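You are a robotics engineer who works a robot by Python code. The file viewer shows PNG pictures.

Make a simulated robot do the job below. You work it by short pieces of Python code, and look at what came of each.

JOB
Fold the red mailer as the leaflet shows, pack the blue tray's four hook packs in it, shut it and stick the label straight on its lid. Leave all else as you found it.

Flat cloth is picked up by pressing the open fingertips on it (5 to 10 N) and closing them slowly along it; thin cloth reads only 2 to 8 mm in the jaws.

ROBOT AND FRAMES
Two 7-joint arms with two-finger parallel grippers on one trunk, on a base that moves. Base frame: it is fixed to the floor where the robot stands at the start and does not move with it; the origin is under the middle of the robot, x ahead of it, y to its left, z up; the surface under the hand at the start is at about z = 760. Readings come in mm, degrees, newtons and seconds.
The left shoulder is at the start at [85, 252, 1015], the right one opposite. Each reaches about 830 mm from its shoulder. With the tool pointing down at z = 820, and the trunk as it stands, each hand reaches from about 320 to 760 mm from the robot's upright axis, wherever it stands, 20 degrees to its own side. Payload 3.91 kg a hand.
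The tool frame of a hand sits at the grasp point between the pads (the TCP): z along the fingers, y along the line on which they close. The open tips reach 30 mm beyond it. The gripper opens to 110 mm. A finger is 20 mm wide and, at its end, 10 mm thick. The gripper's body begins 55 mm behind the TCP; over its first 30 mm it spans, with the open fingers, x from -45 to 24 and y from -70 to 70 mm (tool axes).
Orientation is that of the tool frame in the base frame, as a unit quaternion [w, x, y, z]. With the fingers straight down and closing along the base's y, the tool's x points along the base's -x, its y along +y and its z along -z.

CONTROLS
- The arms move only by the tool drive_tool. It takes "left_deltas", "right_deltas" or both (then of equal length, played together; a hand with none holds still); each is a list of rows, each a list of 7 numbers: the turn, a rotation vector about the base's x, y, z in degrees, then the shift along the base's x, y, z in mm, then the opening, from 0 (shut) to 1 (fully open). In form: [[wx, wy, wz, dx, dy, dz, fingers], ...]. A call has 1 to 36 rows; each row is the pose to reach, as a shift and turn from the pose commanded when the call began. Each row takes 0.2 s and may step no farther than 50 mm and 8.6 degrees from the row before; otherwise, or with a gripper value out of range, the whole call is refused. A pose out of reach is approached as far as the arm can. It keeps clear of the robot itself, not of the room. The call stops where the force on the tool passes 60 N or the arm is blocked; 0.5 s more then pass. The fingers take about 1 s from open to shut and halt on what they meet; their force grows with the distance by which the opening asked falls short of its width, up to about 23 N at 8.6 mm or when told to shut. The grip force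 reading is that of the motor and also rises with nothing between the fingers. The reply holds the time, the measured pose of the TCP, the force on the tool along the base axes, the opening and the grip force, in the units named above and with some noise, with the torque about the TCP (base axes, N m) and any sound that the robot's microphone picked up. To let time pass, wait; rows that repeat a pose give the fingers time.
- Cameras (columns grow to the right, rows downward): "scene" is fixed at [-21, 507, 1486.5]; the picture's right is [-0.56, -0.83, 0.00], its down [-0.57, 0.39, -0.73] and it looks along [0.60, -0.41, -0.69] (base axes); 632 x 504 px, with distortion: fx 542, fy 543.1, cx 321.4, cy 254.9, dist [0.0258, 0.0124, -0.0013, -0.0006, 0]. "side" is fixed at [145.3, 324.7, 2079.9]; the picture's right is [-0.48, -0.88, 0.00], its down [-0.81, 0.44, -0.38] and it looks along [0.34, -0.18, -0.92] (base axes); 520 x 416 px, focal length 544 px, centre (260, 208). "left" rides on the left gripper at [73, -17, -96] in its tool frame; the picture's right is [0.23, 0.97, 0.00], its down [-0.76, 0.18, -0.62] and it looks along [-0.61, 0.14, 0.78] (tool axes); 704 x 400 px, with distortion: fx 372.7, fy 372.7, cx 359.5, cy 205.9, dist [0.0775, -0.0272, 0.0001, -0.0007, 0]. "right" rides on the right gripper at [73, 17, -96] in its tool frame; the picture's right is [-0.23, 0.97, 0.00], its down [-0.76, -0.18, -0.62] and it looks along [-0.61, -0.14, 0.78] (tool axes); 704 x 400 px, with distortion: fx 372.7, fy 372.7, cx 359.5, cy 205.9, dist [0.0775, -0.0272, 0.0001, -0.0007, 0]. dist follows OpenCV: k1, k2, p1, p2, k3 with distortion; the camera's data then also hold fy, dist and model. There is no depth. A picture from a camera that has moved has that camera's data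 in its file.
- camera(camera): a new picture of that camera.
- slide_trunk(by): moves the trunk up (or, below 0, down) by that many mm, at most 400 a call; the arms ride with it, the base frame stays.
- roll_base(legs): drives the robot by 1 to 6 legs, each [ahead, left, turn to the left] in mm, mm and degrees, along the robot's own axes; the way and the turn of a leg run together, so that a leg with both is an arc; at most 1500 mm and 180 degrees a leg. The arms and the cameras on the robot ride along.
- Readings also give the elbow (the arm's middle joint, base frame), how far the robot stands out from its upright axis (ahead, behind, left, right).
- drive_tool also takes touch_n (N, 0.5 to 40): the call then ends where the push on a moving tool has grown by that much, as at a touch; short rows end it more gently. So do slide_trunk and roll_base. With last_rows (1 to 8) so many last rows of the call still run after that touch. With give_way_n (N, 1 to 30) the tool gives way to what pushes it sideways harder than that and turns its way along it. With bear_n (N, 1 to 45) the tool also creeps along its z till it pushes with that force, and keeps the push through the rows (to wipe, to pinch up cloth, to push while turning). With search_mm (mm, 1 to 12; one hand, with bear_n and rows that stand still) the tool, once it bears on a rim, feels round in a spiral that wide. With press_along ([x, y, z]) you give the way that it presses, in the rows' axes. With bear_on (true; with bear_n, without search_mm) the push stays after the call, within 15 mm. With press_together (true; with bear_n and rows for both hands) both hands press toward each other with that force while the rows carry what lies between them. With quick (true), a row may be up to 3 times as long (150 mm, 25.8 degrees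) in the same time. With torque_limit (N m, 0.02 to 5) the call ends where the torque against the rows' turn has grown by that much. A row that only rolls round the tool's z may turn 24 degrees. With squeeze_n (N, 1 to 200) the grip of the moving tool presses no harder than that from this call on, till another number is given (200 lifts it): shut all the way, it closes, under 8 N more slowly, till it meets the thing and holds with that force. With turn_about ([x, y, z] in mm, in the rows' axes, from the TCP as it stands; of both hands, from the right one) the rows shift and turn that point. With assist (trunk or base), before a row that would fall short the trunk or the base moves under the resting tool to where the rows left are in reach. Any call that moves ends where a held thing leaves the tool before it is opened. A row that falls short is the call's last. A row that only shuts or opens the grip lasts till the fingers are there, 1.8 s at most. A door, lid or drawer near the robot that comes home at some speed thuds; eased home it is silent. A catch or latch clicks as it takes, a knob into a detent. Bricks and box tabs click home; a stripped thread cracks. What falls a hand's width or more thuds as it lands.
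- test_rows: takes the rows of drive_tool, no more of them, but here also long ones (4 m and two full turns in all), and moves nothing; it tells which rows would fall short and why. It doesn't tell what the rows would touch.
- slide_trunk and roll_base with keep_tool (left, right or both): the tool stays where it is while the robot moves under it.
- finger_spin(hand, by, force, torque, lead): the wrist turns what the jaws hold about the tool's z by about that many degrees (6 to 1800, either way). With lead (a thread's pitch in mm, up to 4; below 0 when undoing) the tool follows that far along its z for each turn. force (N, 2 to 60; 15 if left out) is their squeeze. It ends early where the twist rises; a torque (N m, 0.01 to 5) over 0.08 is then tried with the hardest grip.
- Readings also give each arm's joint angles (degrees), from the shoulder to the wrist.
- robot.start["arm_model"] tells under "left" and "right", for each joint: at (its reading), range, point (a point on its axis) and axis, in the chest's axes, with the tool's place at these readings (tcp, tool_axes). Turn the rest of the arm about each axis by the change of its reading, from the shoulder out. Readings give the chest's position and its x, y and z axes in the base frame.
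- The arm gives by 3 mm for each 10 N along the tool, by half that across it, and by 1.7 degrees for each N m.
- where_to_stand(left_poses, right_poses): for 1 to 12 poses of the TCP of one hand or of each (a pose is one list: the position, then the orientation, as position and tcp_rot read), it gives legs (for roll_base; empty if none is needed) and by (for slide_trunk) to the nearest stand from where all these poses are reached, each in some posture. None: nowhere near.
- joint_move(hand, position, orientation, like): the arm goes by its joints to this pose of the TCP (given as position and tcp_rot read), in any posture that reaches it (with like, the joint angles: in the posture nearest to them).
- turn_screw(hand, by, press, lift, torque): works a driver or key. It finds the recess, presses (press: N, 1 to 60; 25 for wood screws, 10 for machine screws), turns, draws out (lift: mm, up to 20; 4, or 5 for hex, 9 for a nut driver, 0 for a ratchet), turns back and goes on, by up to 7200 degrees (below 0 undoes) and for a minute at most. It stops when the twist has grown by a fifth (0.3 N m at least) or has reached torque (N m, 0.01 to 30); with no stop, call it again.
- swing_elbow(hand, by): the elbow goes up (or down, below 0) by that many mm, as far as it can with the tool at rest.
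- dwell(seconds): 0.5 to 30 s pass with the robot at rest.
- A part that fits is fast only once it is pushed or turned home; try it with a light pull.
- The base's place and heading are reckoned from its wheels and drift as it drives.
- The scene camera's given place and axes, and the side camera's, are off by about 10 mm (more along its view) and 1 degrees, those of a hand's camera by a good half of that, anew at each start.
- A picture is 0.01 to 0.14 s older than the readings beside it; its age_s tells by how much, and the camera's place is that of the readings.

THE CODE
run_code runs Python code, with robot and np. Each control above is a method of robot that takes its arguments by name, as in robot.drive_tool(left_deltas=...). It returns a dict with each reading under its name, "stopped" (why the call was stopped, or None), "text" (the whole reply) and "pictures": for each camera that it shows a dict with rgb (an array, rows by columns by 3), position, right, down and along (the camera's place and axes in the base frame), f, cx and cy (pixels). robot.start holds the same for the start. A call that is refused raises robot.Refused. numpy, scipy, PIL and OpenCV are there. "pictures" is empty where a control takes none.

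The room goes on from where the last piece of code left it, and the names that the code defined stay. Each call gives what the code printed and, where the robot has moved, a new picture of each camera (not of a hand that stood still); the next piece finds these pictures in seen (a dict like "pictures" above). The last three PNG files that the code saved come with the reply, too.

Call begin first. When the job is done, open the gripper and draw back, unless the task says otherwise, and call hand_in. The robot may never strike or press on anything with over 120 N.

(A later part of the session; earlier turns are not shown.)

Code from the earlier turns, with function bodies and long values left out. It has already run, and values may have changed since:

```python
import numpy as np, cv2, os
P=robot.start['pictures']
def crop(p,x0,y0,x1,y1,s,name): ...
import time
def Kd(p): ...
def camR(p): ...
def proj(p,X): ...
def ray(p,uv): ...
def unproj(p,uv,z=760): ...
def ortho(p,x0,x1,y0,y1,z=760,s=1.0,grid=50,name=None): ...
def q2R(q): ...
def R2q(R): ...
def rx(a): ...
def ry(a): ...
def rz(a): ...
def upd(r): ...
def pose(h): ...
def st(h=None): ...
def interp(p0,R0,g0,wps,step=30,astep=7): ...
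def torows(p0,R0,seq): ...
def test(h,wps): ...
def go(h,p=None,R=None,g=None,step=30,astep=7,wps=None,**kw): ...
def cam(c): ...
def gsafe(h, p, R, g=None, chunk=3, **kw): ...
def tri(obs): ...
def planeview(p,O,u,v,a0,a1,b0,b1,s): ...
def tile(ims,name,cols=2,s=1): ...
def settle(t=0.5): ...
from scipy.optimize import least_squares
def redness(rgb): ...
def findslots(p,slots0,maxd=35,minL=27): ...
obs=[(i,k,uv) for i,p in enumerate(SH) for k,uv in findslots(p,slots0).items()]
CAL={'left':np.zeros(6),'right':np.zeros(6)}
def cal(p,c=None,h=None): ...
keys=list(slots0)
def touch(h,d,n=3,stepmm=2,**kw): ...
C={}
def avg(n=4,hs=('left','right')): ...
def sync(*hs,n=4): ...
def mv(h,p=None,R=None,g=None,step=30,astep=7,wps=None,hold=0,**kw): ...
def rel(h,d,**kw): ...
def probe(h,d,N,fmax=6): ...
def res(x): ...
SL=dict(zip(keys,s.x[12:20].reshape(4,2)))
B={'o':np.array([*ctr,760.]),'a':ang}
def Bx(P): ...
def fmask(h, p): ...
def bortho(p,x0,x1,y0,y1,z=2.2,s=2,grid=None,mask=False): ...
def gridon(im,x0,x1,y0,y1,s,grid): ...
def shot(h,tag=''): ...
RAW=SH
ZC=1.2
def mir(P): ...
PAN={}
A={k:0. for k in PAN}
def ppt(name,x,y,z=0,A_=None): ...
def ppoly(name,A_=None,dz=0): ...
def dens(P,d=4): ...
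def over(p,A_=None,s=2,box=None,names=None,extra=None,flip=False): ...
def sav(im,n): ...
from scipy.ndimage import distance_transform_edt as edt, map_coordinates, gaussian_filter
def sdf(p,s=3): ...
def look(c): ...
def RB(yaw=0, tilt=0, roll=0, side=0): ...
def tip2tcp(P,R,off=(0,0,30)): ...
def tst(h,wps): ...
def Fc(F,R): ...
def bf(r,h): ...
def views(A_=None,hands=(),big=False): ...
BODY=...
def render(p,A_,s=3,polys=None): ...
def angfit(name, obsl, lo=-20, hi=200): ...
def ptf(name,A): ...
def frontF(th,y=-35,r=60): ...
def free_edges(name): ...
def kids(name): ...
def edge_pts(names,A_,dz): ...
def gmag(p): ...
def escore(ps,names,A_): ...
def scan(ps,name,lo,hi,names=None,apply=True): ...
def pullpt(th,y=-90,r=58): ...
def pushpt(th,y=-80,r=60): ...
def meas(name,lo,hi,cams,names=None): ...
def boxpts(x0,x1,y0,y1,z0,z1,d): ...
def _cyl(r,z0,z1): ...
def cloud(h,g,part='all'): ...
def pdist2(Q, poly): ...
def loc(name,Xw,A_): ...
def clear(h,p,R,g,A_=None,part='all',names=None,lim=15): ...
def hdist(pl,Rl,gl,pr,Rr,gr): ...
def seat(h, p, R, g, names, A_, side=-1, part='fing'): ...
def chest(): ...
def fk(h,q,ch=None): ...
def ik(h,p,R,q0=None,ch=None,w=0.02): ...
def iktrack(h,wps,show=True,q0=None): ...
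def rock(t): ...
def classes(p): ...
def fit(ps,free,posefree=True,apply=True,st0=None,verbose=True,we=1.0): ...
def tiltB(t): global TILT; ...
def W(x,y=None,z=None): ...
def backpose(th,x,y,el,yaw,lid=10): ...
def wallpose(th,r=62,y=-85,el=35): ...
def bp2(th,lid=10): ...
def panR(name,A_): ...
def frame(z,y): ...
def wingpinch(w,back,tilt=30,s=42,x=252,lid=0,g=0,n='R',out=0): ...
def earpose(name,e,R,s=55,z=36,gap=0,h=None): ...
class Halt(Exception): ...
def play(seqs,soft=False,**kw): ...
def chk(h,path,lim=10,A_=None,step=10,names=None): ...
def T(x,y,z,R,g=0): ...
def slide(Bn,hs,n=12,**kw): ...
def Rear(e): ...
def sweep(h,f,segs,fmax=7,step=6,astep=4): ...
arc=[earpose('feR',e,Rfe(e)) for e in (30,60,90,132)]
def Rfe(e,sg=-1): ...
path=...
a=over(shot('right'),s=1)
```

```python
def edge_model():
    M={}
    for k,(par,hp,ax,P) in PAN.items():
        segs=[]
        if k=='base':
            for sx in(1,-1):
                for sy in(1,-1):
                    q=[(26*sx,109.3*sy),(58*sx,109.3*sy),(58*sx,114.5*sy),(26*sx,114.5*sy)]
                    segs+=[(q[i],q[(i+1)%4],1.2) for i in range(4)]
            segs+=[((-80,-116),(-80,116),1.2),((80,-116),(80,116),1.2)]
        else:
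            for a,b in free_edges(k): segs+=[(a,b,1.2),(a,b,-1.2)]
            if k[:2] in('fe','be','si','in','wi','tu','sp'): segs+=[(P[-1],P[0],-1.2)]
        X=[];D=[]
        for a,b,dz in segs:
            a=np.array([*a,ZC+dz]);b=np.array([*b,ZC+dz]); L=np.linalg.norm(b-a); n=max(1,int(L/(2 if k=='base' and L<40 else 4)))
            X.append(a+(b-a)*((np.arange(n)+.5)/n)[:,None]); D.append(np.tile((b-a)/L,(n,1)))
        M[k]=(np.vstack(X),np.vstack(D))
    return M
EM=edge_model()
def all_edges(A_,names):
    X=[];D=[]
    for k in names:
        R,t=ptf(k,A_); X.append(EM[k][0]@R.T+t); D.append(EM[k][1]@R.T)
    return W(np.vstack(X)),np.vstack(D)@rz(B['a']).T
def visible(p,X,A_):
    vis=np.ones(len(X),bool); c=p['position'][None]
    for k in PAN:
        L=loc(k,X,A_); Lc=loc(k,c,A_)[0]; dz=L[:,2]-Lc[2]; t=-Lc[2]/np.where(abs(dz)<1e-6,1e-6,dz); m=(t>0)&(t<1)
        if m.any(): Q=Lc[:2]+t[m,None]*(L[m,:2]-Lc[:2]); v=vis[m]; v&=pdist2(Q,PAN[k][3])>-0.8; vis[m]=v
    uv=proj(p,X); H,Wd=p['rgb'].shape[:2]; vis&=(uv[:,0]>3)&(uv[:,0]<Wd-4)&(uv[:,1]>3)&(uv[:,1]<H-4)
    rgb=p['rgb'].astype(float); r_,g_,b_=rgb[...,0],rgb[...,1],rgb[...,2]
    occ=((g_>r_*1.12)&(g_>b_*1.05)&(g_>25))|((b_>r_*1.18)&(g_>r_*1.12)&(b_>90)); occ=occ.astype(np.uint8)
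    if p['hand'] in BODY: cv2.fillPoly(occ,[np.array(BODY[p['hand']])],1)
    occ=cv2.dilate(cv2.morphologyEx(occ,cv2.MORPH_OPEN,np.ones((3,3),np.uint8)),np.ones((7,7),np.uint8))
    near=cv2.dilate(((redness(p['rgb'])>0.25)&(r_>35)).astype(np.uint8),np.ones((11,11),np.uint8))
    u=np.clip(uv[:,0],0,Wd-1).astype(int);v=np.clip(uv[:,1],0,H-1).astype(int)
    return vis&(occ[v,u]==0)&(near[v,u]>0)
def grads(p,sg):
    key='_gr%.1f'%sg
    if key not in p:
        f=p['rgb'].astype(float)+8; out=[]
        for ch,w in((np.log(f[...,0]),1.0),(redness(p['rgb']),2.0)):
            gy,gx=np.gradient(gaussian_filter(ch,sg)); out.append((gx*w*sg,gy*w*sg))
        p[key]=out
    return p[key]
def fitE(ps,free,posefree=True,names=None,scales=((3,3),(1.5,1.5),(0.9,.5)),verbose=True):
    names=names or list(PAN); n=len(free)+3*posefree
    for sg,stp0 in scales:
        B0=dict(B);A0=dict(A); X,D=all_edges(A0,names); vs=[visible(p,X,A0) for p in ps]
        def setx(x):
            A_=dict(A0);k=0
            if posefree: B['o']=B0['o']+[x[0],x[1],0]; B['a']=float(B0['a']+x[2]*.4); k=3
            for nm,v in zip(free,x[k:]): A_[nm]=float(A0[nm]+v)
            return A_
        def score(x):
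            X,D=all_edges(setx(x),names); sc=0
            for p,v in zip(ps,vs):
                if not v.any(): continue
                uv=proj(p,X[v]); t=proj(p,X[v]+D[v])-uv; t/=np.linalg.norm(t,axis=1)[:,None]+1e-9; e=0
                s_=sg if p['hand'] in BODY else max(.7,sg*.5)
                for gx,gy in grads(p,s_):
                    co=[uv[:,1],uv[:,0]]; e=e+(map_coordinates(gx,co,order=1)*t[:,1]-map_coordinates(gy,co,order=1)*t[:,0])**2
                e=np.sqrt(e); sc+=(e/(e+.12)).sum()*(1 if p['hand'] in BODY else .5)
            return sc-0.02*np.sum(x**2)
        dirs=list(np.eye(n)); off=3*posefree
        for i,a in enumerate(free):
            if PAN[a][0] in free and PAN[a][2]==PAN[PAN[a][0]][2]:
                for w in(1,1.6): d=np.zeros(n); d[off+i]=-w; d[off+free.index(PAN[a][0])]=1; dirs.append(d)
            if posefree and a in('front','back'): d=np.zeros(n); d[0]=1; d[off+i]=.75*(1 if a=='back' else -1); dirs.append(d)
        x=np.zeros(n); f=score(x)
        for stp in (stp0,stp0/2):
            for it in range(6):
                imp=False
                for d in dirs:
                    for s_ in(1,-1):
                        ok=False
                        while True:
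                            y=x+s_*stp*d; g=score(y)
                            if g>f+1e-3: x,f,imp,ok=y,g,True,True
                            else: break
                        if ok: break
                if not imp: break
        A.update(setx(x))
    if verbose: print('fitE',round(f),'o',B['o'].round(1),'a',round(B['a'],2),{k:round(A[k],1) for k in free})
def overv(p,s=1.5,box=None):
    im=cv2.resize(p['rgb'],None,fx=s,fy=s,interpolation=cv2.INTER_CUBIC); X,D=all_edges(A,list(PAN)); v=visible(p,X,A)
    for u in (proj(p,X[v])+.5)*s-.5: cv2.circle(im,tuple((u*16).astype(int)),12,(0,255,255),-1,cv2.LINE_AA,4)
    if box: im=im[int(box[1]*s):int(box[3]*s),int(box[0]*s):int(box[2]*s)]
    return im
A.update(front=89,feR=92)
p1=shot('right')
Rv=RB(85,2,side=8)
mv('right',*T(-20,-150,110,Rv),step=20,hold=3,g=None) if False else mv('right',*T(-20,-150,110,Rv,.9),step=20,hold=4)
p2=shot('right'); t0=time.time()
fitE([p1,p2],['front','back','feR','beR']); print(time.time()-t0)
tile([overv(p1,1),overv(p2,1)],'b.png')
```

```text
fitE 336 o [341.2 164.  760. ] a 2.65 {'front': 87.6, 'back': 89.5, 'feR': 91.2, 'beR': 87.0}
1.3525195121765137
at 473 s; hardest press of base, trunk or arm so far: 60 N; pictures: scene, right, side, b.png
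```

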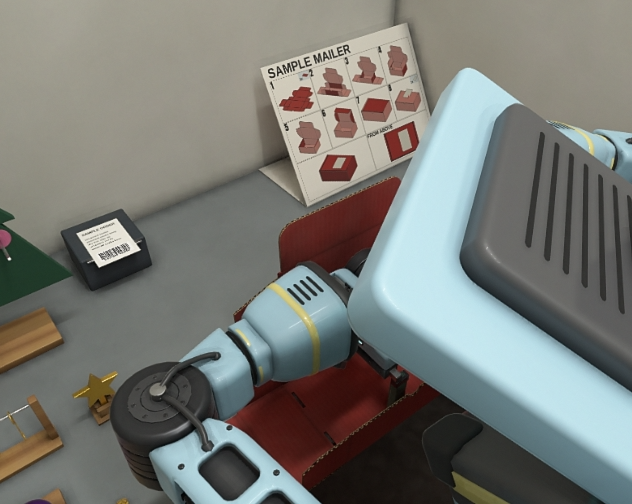

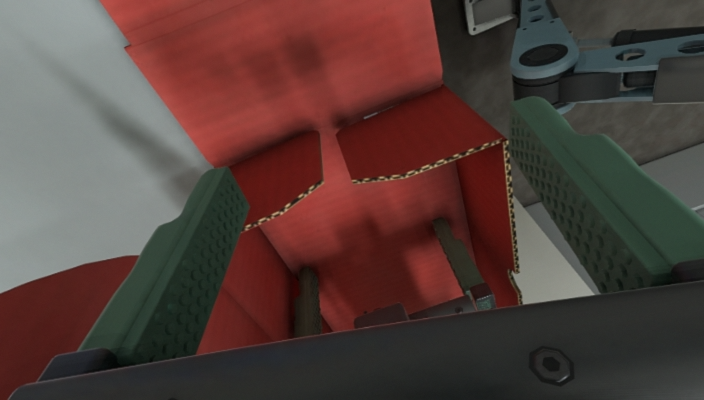

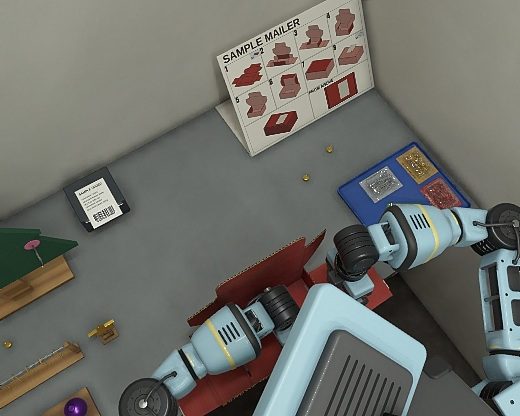

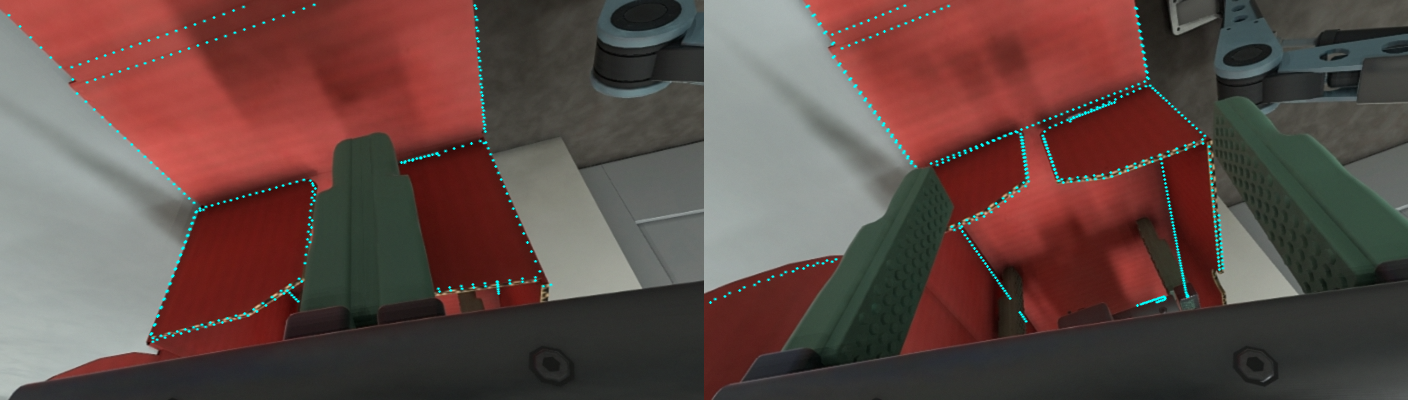

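```python
pl0=dict(P['left']);pl0['hand']='left';pl0=cal(pl0)
crop(shot('scene'),50,350,150,440,6,'c.png')
print('star top',tri([(pl0,(479,261)),(shot('scene'),(91,373))]))
rel('left',rz(B['a'])@[-4,0,14],step=6)
path=[(W(-5,15,60),RB(-90),.6),(W(-10,110,125),RB(-90),.6),T(0,205,125,RB(-45,3,side=-6),.6),T(10,215,125,RB(0,5,side=-8),.6)]
chk('left',path); mv('left',wps=path,hold=2)
RRh=RB(90)
path=[T(-2,-100,115,RRh,.9),T(-2,-10,110,RRh,.9),T(-2,-10,30,RRh,.9),T(0,-10,12,RRh,1)]
chk('right',path); mv('right',wps=path,hold=3); sync()
fitE([shot('right'),shot('left')],['front','back','feR','beR'])
mv('right',W(6,-10,38),RRh,1,step=2,hold=2)
mv('right',W(6,-10,22),RRh,1,step=2,hold=3); st('right')
ps=[shot('right'),shot('left')]; fitE(ps,['front','back','wingL','lid']); tile([overv(p,1) for p in ps],'b.png')
```

```text
star top (array([526.8, 520.7, 850.3]), [array([ 0.4, -1.8]), array([-0.3, -0.8])])
clear {'wingL': (2.8, 21)}
clear {'lid': (8.8, 25), 'base': (9.6, 25), 'back': (8.7, 25)}
fitE 178 o [340. 162. 760.] a 2.45 {'front': 87.6, 'back': 89.0, 'feR': 91.2, 'beR': 87.0}
right p [347.4 153.9 792.2] z [-0.    0.01 -1.  ] y [-1.   -0.05 -0.  ] F [0.7, -1.5, 24.9] T [-0.12, 0.26, 0.0] w 109.6 gf 0.1 J [122.1, 12.0, -93.1, 99.7, 86.8, -86.6, -4.5] el [309.0, -152.0, 1001.0]
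t 487.1 stopped None
fitE 167 o [340.8 162.  760. ] a 2.75 {'front': 87.5, 'back': 89.2, 'wingL': -7.0, 'lid': 2.5}
at 487 s; hardest press of base, trunk or arm so far: 60 N; pictures: scene, right, left, side, c.png, b.png
```

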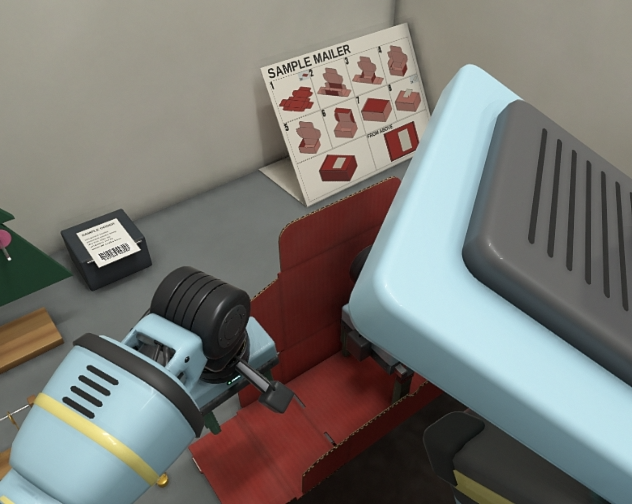

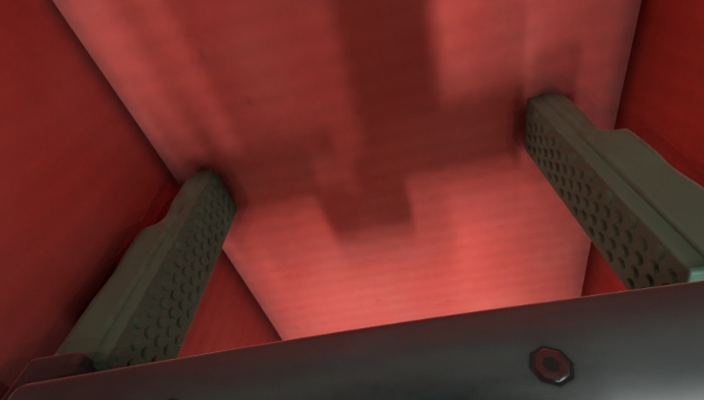

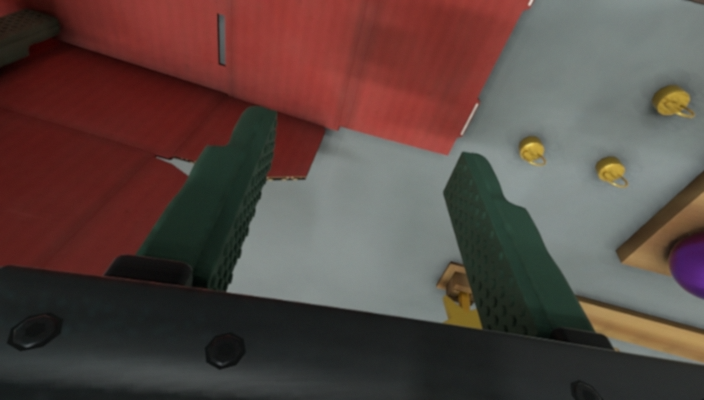

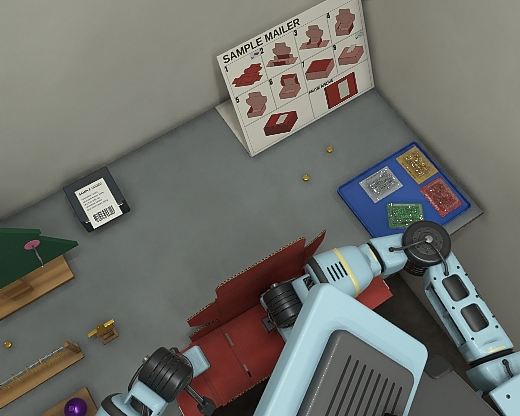

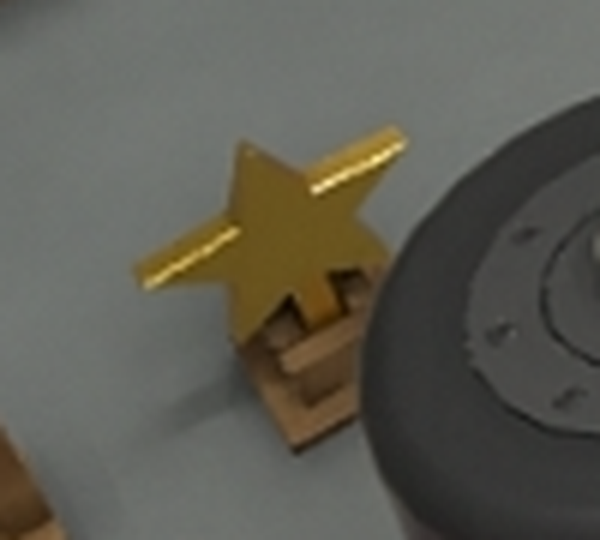

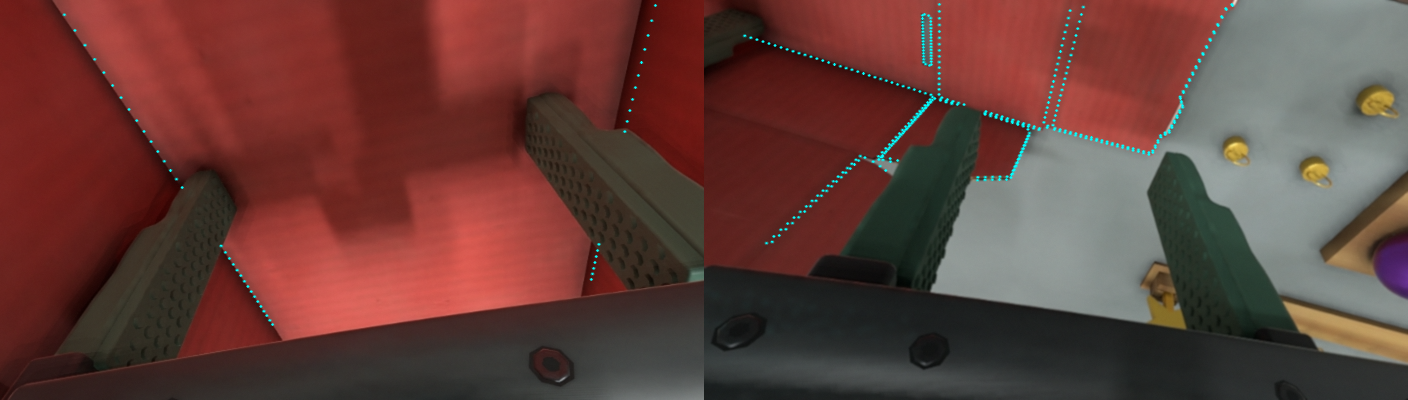

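```python
A.update(wingL=-2,lid=-1)
def RearL(e): return RB(0,np.interp(e,[10,45,100,130],[0,12,14,8]),side=-np.interp(e,[25,60,90],[53,40,25]))
for e in (0,15,30,45,60,90,110,135):
    p,R,g=earpose('beL',e,RearL(e)); A_={**A,'beL':e}; print(e,Bx(p+30*R[:,2]),clear('left',p,R,0,A_,'body',lim=20),hdist(p,R,0,*pose('right'),1))
path=[T(60,260,100,RB(0,side=-18)),T(104,225,52,RB(0,side=-44)),earpose('beL',0,RearL(0),gap=10)]
chk('left',path); arc=[earpose('beL',e,RearL(e)) for e in (30,60,90,135)]; iktrack('left',path+arc); tst('left',path+arc)
```

```text
0 [ 93.73 171.    38.22] {} 135.7
15 [ 79.54 172.69  38.41] {} 136.8
30 [ 65.68 170.97  38.59] {'wingL': 19.5} 134.6
45 [ 52.45 165.76  38.76] {'wingL': 9.7} 128.9
60 [ 40.42 156.62  38.92] {'wingL': 19.3} 111.5
90 [ 25.48 128.46  39.12] {} 62.3
110 [ 24.21 109.79  39.13] {} 44.9
135 [30.74 87.96 39.05] {'lid': 19.1, 'wingL': 19.1} 25.5
clear {'beL': (10.0, 21)}
  q [123.  64. -80. 107. 105. -86.  46.] err 0.0 elbow [ 143.  678. 1020.] wrist [ 385.  492. 1069.]
  q [108.  63. -75.  94. 121. -68.  25.] err 0.0 elbow [146. 673. 974.] wrist [426. 544. 970.]
  q [102.  59. -74.  94. 126. -60.  22.] err 0.0 elbow [157. 661. 950.] wrist [428. 513. 930.]
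  q [101.  67. -76. 110. 118. -48.  31.] err 0.0 elbow [116. 687. 963.] wrist [364. 505. 936.]
  q [105.  68. -77. 123.  93. -49.  57.] err 0.0 elbow [117. 689. 973.] wrist [319. 456. 963.]
  q [112.  58. -80. 129.  78. -66.  77.] err 0.0 elbow [170. 657. 979.] wrist [304. 379. 993.]
  q [113.  49. -80. 122.  83. -68.  77.] err 0.0 elbow [208. 624. 975.] wrist [332. 342. 996.]
every row is in reach
at 487 s; hardest press of base, trunk or arm so far: 60 N; pictures: scene, side
```

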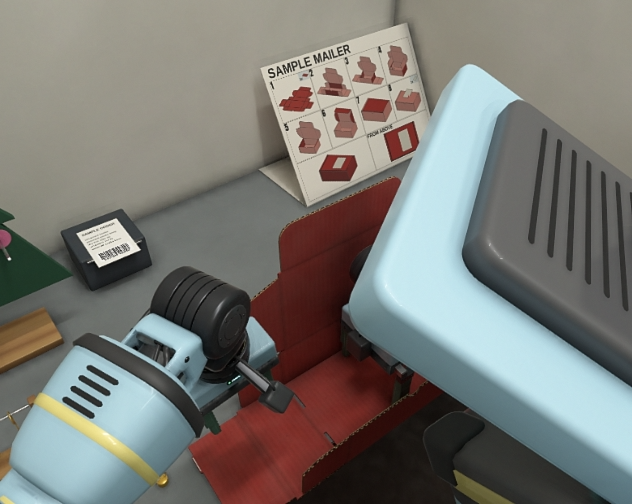

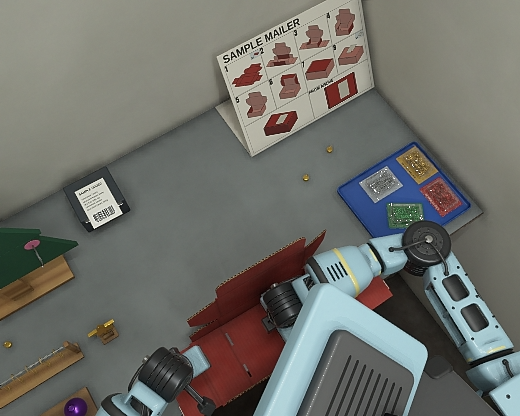

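```python
mv('left',C['left'][0],None,0,hold=2)
mv('left',wps=path,step=15,hold=1); sync('left')
sweep('left',lambda e:earpose('beL',e,RearL(e)),([0,10,20,30],[45,60],[75,90],[105,120,136]))
r=mv('left',wps=[earpose('beL',e,RearL(e),gap=gp) for e,gp in ((115,0),(100,2),(85,6),(80,15))],step=8,hold=3)
p=shot('left'); scan([p],'beL',70,110); fitE([p],['back','beL']); sav(overv(p,1),'b.png')
path=[T(0,175,60,RB(-10,8,side=-15)),T(-40,200,98,Rfe(0,1)),T(-100,185,98,Rfe(0,1)),T(-112,174,85,Rfe(0,1)),earpose('feL',0,Rfe(0,1),gap=7)]
chk('left',path); arc=[earpose('feL',e,Rfe(e,1)) for e in (30,60,90,135)]; iktrack('left',path+arc); tst('left',path+arc)
```

```text
30 F [ 1.3  0.1 -0.1] other [ 0.2 -1.  23.6] Tz 0.02 out 345.0
60 F [0.7 0.3 0.3] other [ 0.8 -1.9 24.5] Tz 0.04 out 345.0
90 F [-0.8  0.9  0.4] other [ 0.4 -1.2 23.3] Tz 0.02 out 345.0
136 F [0.3 1.2 0.8] other [ 1.  -2.2 23.3] Tz 0.03 out 345.0
beL = 92.5 score 0.072 next 0.035 at 99
fitE 112 o [339.8 159.2 760. ] a 2.65 {'back': 88.1, 'beL': 89.8}
clear {'feL': (7.0, 24)}
  q [121.  60. -82. 128.  91. -78.  61.] err 0.0 elbow [ 163.  665. 1006.] wrist [ 308.  394. 1030.]
  q [130.  55. -83. 133.  97. -96.  65.] err 0.0 elbow [ 185.  648. 1039.] wrist [ 279.  357. 1078.]
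  q [132.  54. -82. 143. 100. -95.  77.] err 0.0 elbow [ 189.  644. 1046.] wrist [ 220.  339. 1078.]
  q [129.  51. -82. 144.  99. -95.  81.] err 5.8 elbow [ 203.  632. 1036.] wrist [ 217.  325. 1066.]
  q [122.  51. -86. 144.  88. -93.  80.] err 3.8 elbow [ 205.  631. 1005.] wrist [ 221.  323. 1017.]
  q [122.  56. -86. 142.  82. -87.  48.] err 0.0 elbow [ 185.  649. 1005.] wrist [ 234.  344. 1016.]
  q [121.  56. -86. 138.  82. -81.  18.] err 0.0 elbow [ 186.  648. 1004.] wrist [ 260.  349. 1015.]
  q [121.  50. -85. 130.  88. -80.  -3.] err 0.0 elbow [ 208.  629. 1001.] wrist [ 294.  333. 1016.]
  q [119.  44. -84. 124.  94. -79.  -3.] err 0.0 elbow [233. 600. 993.] wrist [ 317.  304. 1012.]
left hand would fall short: row 4, 5, 6 (row 4: joint 4 at its end (1 is at the shoulder); short by 16.0 mm and 0.0 degrees; another posture of the arm reaches the last pose; with assist the robot looks for a place from which the rows are in reach)
at 509 s; hardest press of base, trunk or arm so far: 60 N; pictures: scene, left, side, b.png
```

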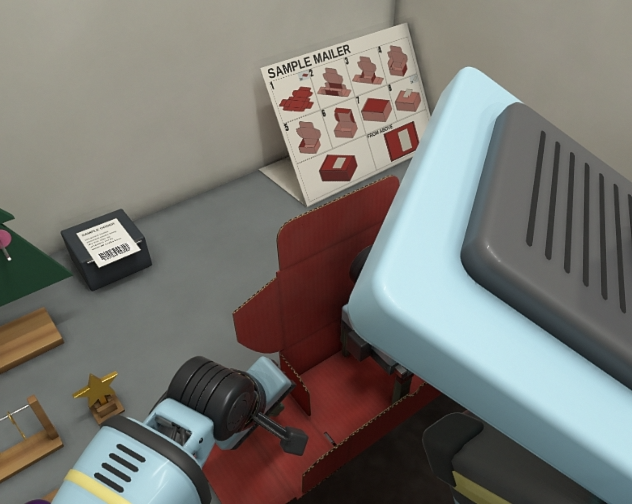

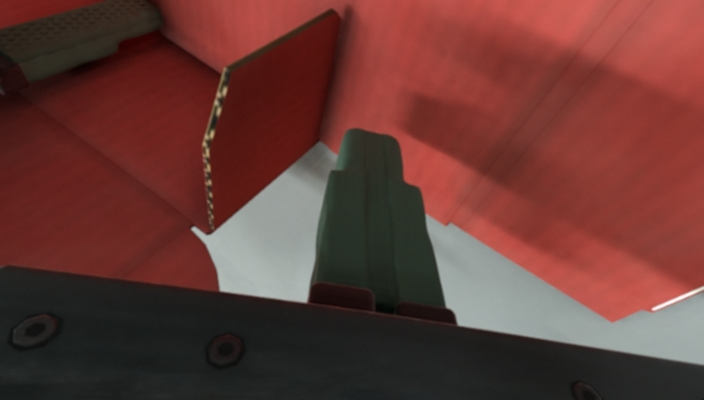

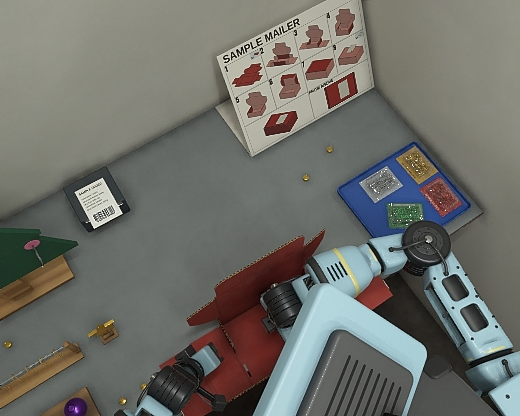

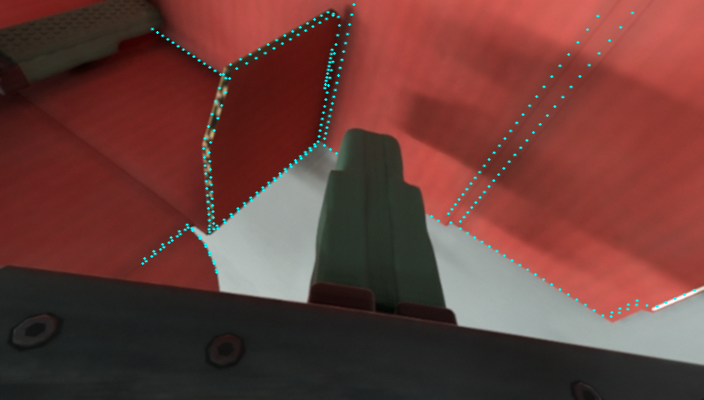

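```python
def RfeL(e):
    return RB(0,np.interp(e,[0,30,60,130],[1,5,8,-4]),side=np.interp(e,[0,25,60,130],[12,2,-8,-15]))@rz(np.interp(e,[0,80],[20,85]))
path=[T(0,175,60,RB(-10,8,side=-15)),T(-40,200,98,RfeL(0)),T(-100,185,98,RfeL(0)),T(-109,174,85,RfeL(0)),earpose('feL',0,RfeL(0),gap=6)]
chk('left',path); arc=[earpose('feL',e,RfeL(e)) for e in (15,30,60,90,135)]; print([hdist(*q,*pose('right'),1) for q in path+arc]); r=tst('left',path+arc)
if 'every row' not in r['text']: raise Halt('reach')
mv('left',wps=path,step=15,hold=1); sync('left')
sweep('left',lambda e:earpose('feL',e,RfeL(e)),([0,10,20,30],[45,60],[75,90],[105,120,135]))
r=mv('left',wps=[earpose('feL',e,RfeL(e),gap=gp) for e,gp in ((115,0),(100,2),(85,6),(80,15))],step=8,hold=3)
p1=shot('left'); mv('left',*T(-20,150,110,RB(-85,2,side=-8),.9),step=20,hold=4); p2=shot('left')
A.update(feL=90,front=89); fitE([p1,p2],['front','back','feL','beL']); tile([overv(p1,1),overv(p2,1)],'b.png')
```

```text
clear {'feL': (6.0, 23)}
[78.7, 51.1, 64.8, 53.8, 40.1, 49.1, 58.2, 70.5, 59.1, 27.5]
every row is in reach
30 F [-1.   0.5 -0.1] other [-0.1 -2.1 22.8] Tz 0.02 out 345.0
60 F [-1.2  0.7  0. ] other [ 0.  -1.6 23.1] Tz 0.01 out 345.0
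90 F [ 0.3  2.  -0.3] other [ 0.3 -2.3 23.5] Tz 0.01 out 345.0
135 F [ 0.5  1.4 -0.2] other [-0.  -2.6 23.7] Tz 0.08 out 345.0
fitE 277 o [343.8 157.2 760. ] a 3.15 {'front': 86.1, 'back': 89.1, 'feL': 89.8, 'beL': 90.5}
at 531 s; hardest press of base, trunk or arm so far: 60 N; pictures: scene, left, side, b.png
```

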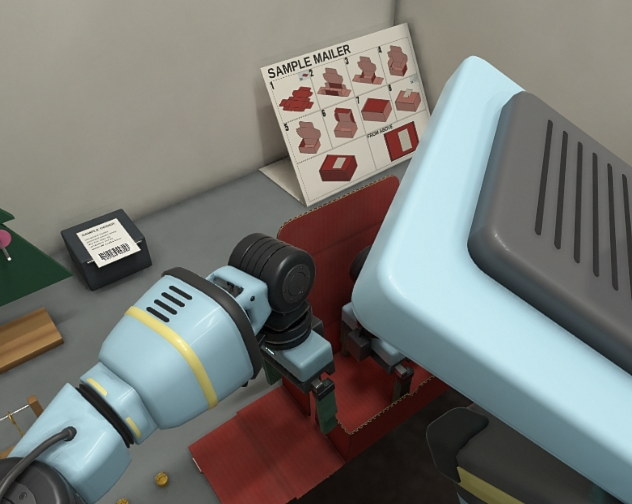

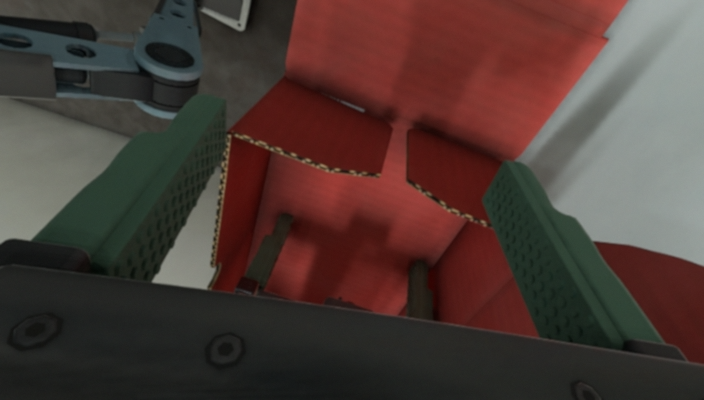

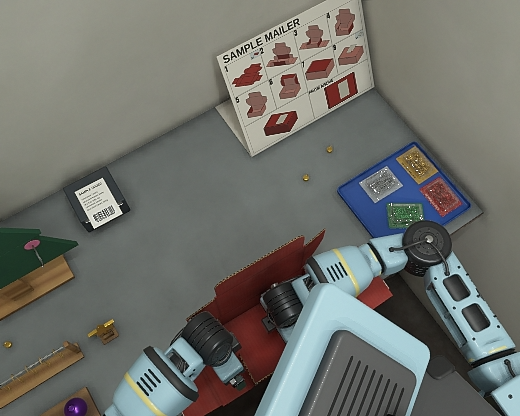

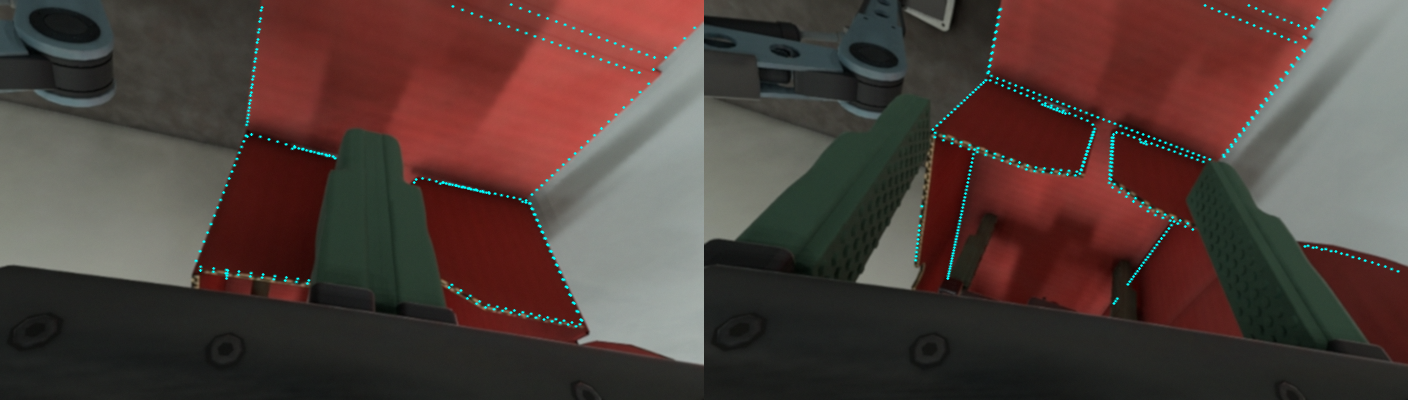

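```python
pr=dict(P['right']);pr['hand']='right'; plf=dict(P['left']);plf['hand']='left'
TIPS=np.array([[10,55,30],[-10,55,30],[10,-55,30],[-10,-55,30.]])
ims=[]
for h,p in(('right',pr),('left',plf)):
    t=np.array(robot.start[h+'_position']);R=q2R(robot.start[h+'_tcp_rot'])
    print(h,'cal',proj(cal(p),TIPS@R.T+t).round(1).tolist(),'nominal',proj(p,TIPS@R.T+t).round(1).tolist())
for p,bx in((pr,(510,80,580,160)),(pr,(175,155,245,235)),(plf,(160,80,230,160)),(plf,(485,150,555,230))):
    im=cv2.resize(p['rgb'][bx[1]:bx[3],bx[0]:bx[2]],None,fx=5,fy=5,interpolation=cv2.INTER_CUBIC); ims.append(np.clip(im*1.5,0,255).astype(np.uint8))
tile(ims,'a.png',cols=4)
```

```text
right cal [[528.4, 93.4], [525.3, 146.9], [212.7, 163.8], [236.8, 206.2]] nominal [[503.1, 97.1], [502.3, 147.0], [210.0, 159.3], [232.9, 199.3]]
left cal [[514.2, 161.8], [489.8, 202.0], [214.6, 94.8], [214.8, 146.2]] nominal [[505.2, 161.7], [482.8, 201.2], [213.3, 99.7], [214.2, 149.3]]
at 531 s; hardest press of base, trunk or arm so far: 60 N; pictures: a.png
```

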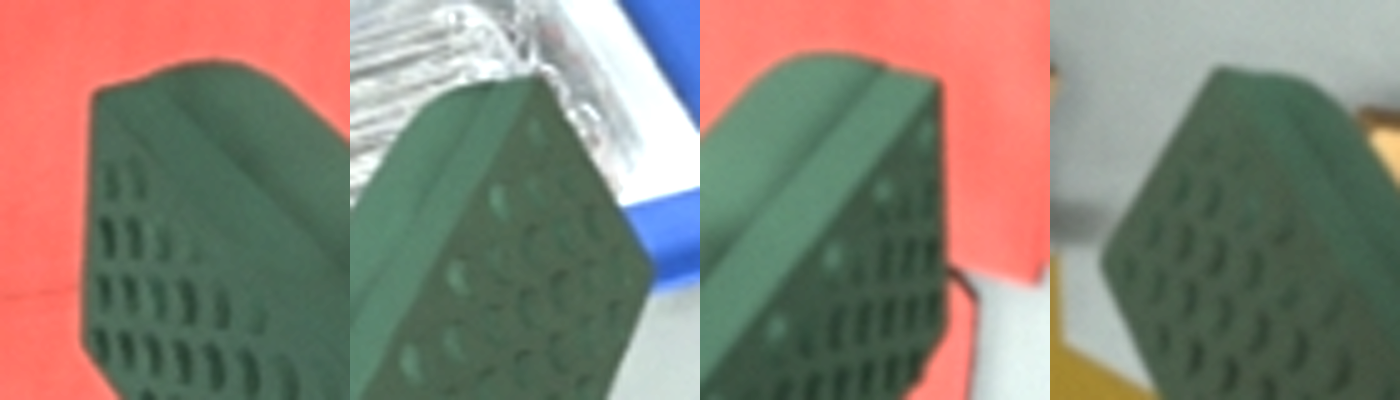

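```python
FT={'right':np.array([(528.2,98.4),(526.0,148.6),(212.2,169.4),(236.0,209.0)]),'left':np.array([(518.2,162.8),(494.6,202.6),(208.0,95.6),(209.2,145.2)])}
def nomcam(h):
    s_=1 if h=='right' else -1; p=dict(pr if h=='right' else plf)
    al=np.array([-0.606,-0.1415*s_,0.7828]); al/=np.linalg.norm(al); ri=np.array([-0.227*s_,0.974,0]); ri-=al*(ri@al); ri/=np.linalg.norm(ri)
    p.update(position=np.array([73,17.*s_,-96]),along=al,right=ri,down=np.cross(al,ri)); return p
def res(x):
    cs={'left':x[:6],'right':x[6:12]}; X=x[12:20].reshape(4,2); z=762.3; out=[]
    for i,k,uv in obs:
        q=cal(RAW[i],cs[RAW[i]['hand']]); out+=list((unproj(q,[uv],z)[0,:2]-X[keys.index(k)])/0.6)
    for h in FT: out+=list(((proj(cal(nomcam(h),cs[h]),TIPS*[x[20]/10,1,1])-FT[h])/1.5).ravel())
    out+=list(x[:3]/6)+list(x[3:6]/0.7)+list(x[6:9]/6)+list(x[9:12]/0.7)
    return np.array(out)
s=least_squares(res,np.r_[CAL['left'],CAL['right'],np.array([SL[k] for k in keys]).ravel(),10])
print(CAL['left'],CAL['right']); print(s.x); print(s.fun[:2*len(obs)].std()*.6,s.fun[2*len(obs):2*len(obs)+16]*1.5)
X=s.x[12:20].reshape(4,2); print('slot spacing',np.linalg.norm(X[0]-X[2]),np.linalg.norm(X[1]-X[3]),np.linalg.norm(X[0]-X[1]),np.linalg.norm(X[2]-X[3]))
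OLDCAL=dict(CAL); CAL['left']=s.x[:6];CAL['right']=s.x[6:12]
p=shot('left'); fitE([p],['front','back','feL','beL']); q=shot('right'); fitE([q],[]); fitE([p,q],['front','back','feL','beL']); tile([overv(p,1),overv(q,1)],'b.png')
```

```text
[-2.97 -1.01  3.98  0.42 -0.48  0.5 ] [-7.66 -1.13  9.32 -0.42 -1.05 -0.79]
[ -3.    -2.6    7.56   0.71  -0.31   0.45  -4.42  -2.51  10.52  -0.21  -0.52  -0.75 400.73 264.17 483.28 256.92 380.68  42.65 463.89  35.56   9.5 ]
0.69772929898529 [ 0.54 -0.06  0.03  0.46  1.55 -0.89  0.78 -0.67 -2.15  0.27 -2.32 -0.58  1.37 -0.47  1.11 -0.11]
slot spacing 222.41931482864715 222.20541580493682 82.86478787798906 83.51576345111938
fitE 200 o [344.  158.8 760. ] a 3.65 {'front': 89.2, 'back': 90.3, 'feL': 92.8, 'beL': 91.0}
fitE 17 o [339.5 161.8 760. ] a 3.55 {}
fitE 211 o [344.  158.8 760. ] a 3.65 {'front': 89.0, 'back': 90.3, 'feL': 92.8, 'beL': 91.0}
at 531 s; hardest press of base, trunk or arm so far: 60 N; pictures: b.png
```

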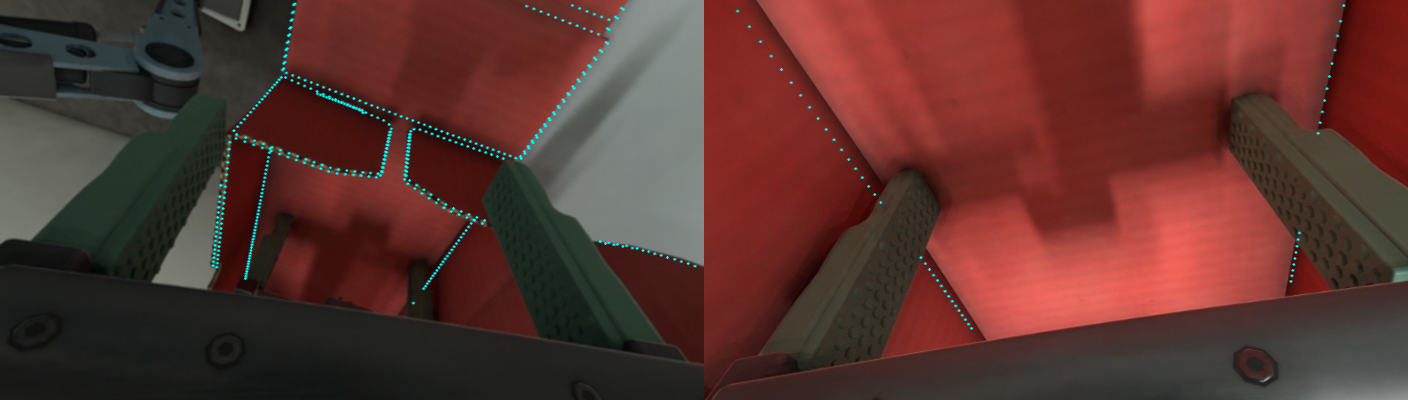

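```python
SH=[cal(p) for p in RAW]; Bnow=dict(B)
SL=dict(zip(keys,X)); ctr=X.mean(0); vy=(SL['LF']+SL['LB']-SL['RF']-SL['RB'])/2; Bflat={'o':np.array([*ctr,760.]),'a':np.degrees(np.arctan2(-vy[0],vy[1]))}; print(Bflat)
B.update(Bflat)
def enh(im): return np.clip((im.astype(float)-[90,20,20])*[2.4,2.4,2.4],0,255).astype(np.uint8)
a=gridon(enh(bortho(SH[11],-20,100,90,300,z=2.3,s=6)),-20,100,90,300,6,10); sav(a,'a.png')
b=gridon(enh(bortho(SH[1],-100,20,-300,-90,z=2.3,s=6)),-100,20,-300,-90,6,10); sav(b,'b.png')
# profiles across creases
def prof(p,axis,lo,hi,c0,c1):
    im=(bortho(p,c0,c1,lo,hi,z=2.3,s=4) if axis=='y' else bortho(p,lo,hi,c0,c1,z=2.3,s=4)).astype(float)[...,0]
    v=im.mean(0 if axis=='y' else 1); t=hi-(np.arange(len(v))+.5)/4; d=gaussian_filter(v,3)-gaussian_filter(v,14)
    idx=[i for i in range(8,len(d)-8) if d[i]==d[i-8:i+9].min() and d[i]<-1.5]; return [(round(t[i],1),round(d[i],1)) for i in idx]
for i in(11,9,10,8): print(i,'y',prof(SH[i],'y',100,225,-22,22))
for i in(1,2,4,5): print(i,'y',prof(SH[i],'y',-225,-100,-22,22))
for i in(0,2,3,4,7,9,11): print(i,'x',prof(SH[i],'x',-100,175,-30,30))
B.update(Bnow)
```

```text
{'o': array([432.14, 149.83, 760.  ]), 'a': np.float64(-5.087946822707837)}
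11 y [(np.float64(202.6), np.float64(-4.4)), (np.float64(194.4), np.float64(-5.8)), (np.float64(185.1), np.float64(-2.7)), (np.float64(171.1), np.float64(-1.7)), (np.float64(163.9), np.float64(-1.8)), (np.float64(148.6), np.float64(-2.0)), (np.float64(141.1), np.float64(-1.7)), (np.float64(133.9), np.float64(-1.7)), (np.float64(117.4), np.float64(-6.3))]
9 y [(np.float64(202.1), np.float64(-3.5)), (np.float64(193.9), np.float64(-4.2)), (np.float64(177.9), np.float64(-1.7)), (np.float64(170.9), np.float64(-2.6)), (np.float64(156.1), np.float64(-1.8)), (np.float64(148.4), np.float64(-1.6)), (np.float64(140.6), np.float64(-2.0)), (np.float64(133.4), np.float64(-2.2)), (np.float64(117.1), np.float64(-7.4))]
10 y [(np.float64(205.1), np.float64(-3.5)), (np.float64(196.9), np.float64(-3.6)), (np.float64(135.4), np.float64(-1.8)), (np.float64(118.6), np.float64(-5.7))]
8 y [(np.float64(204.4), np.float64(-4.2)), (np.float64(196.1), np.float64(-4.7)), (np.float64(180.1), np.float64(-1.5)), (np.float64(172.4), np.float64(-1.5)), (np.float64(165.1), np.float64(-1.6)), (np.float64(149.9), np.float64(-1.6)), (np.float64(142.4), np.float64(-2.1)), (np.float64(135.1), np.float64(-1.7)), (np.float64(118.4), np.float64(-7.2))]
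1 y [(np.float64(-103.6), np.float64(-2.2)), (np.float64(-117.6), np.float64(-7.6)), (np.float64(-132.6), np.float64(-1.5)), (np.float64(-140.1), np.float64(-1.6)), (np.float64(-147.6), np.float64(-2.0)), (np.float64(-162.6), np.float64(-1.9)), (np.float64(-170.4), np.float64(-2.6)), (np.float64(-185.6), np.float64(-2.0)), (np.float64(-195.1), np.float64(-5.6)), (np.float64(-202.4), np.float64(-5.1)), (np.float64(-220.1), np.float64(-2.6))]
2 y [(np.float64(-103.4), np.float64(-1.7)), (np.float64(-117.1), np.float64(-6.4)), (np.float64(-132.1), np.float64(-2.3)), (np.float64(-178.9), np.float64(-6.0))]
4 y [(np.float64(-104.1), np.float64(-2.2)), (np.float64(-117.9), np.float64(-6.1)), (np.float64(-133.1), np.float64(-1.5)), (np.float64(-148.4), np.float64(-1.6)), (np.float64(-163.6), np.float64(-1.8)), (np.float64(-171.1), np.float64(-1.8)), (np.float64(-195.6), np.float64(-4.4)), (np.float64(-203.4), np.float64(-5.0)), (np.float64(-221.1), np.float64(-1.9))]
5 y [(np.float64(-103.6), np.float64(-2.5)), (np.float64(-117.9), np.float64(-6.8)), (np.float64(-132.6), np.float64(-1.8)), (np.float64(-140.4), np.float64(-1.6)), (np.float64(-147.6), np.float64(-2.0)), (np.float64(-163.1), np.float64(-2.5)), (np.float64(-170.4), np.float64(-2.3)), (np.float64(-178.1), np.float64(-1.6)), (np.float64(-195.4), np.float64(-4.6)), (np.float64(-202.9), np.float64(-5.1))]
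0 x [(np.float64(158.4), np.float64(-6.3)), (np.float64(79.6), np.float64(-6.1)), (np.float64(-77.6), np.float64(-5.3))]
2 x [(np.float64(157.1), np.float64(-8.1)), (np.float64(78.6), np.float64(-7.3)), (np.float64(-45.4), np.float64(-23.8)), (np.float64(-76.9), np.float64(-8.2))]
3 x [(np.float64(157.9), np.float64(-7.0)), (np.float64(99.1), np.float64(-2.8)), (np.float64(78.9), np.float64(-6.2)), (np.float64(-4.4), np.float64(-23.1))]
4 x [(np.float64(80.1), np.float64(-3.7)), (np.float64(64.4), np.float64(-1.5)), (np.float64(26.9), np.float64(-2.0)), (np.float64(-48.4), np.float64(-2.3)), (np.float64(-77.6), np.float64(-2.6))]
7 x [(np.float64(157.6), np.float64(-4.8)), (np.float64(78.6), np.float64(-5.1)), (np.float64(-78.4), np.float64(-4.7))]
9 x [(np.float64(157.4), np.float64(-3.7)), (np.float64(79.1), np.float64(-5.6)), (np.float64(-37.4), np.float64(-10.5)), (np.float64(-65.1), np.float64(-2.7)), (np.float64(-74.6), np.float64(-4.3)), (np.float64(-86.4), np.float64(-16.0))]
11 x [(np.float64(170.4), np.float64(-7.1)), (np.float64(78.6), np.float64(-5.4)), (np.float64(3.9), np.float64(-1.6)), (np.float64(-6.4), np.float64(-3.2)), (np.float64(-25.9), np.float64(-6.6)), (np.float64(-71.6), np.float64(-51.8))]
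at 531 s; hardest press of base, trunk or arm so far: 60 N; pictures: a.png, b.png
```

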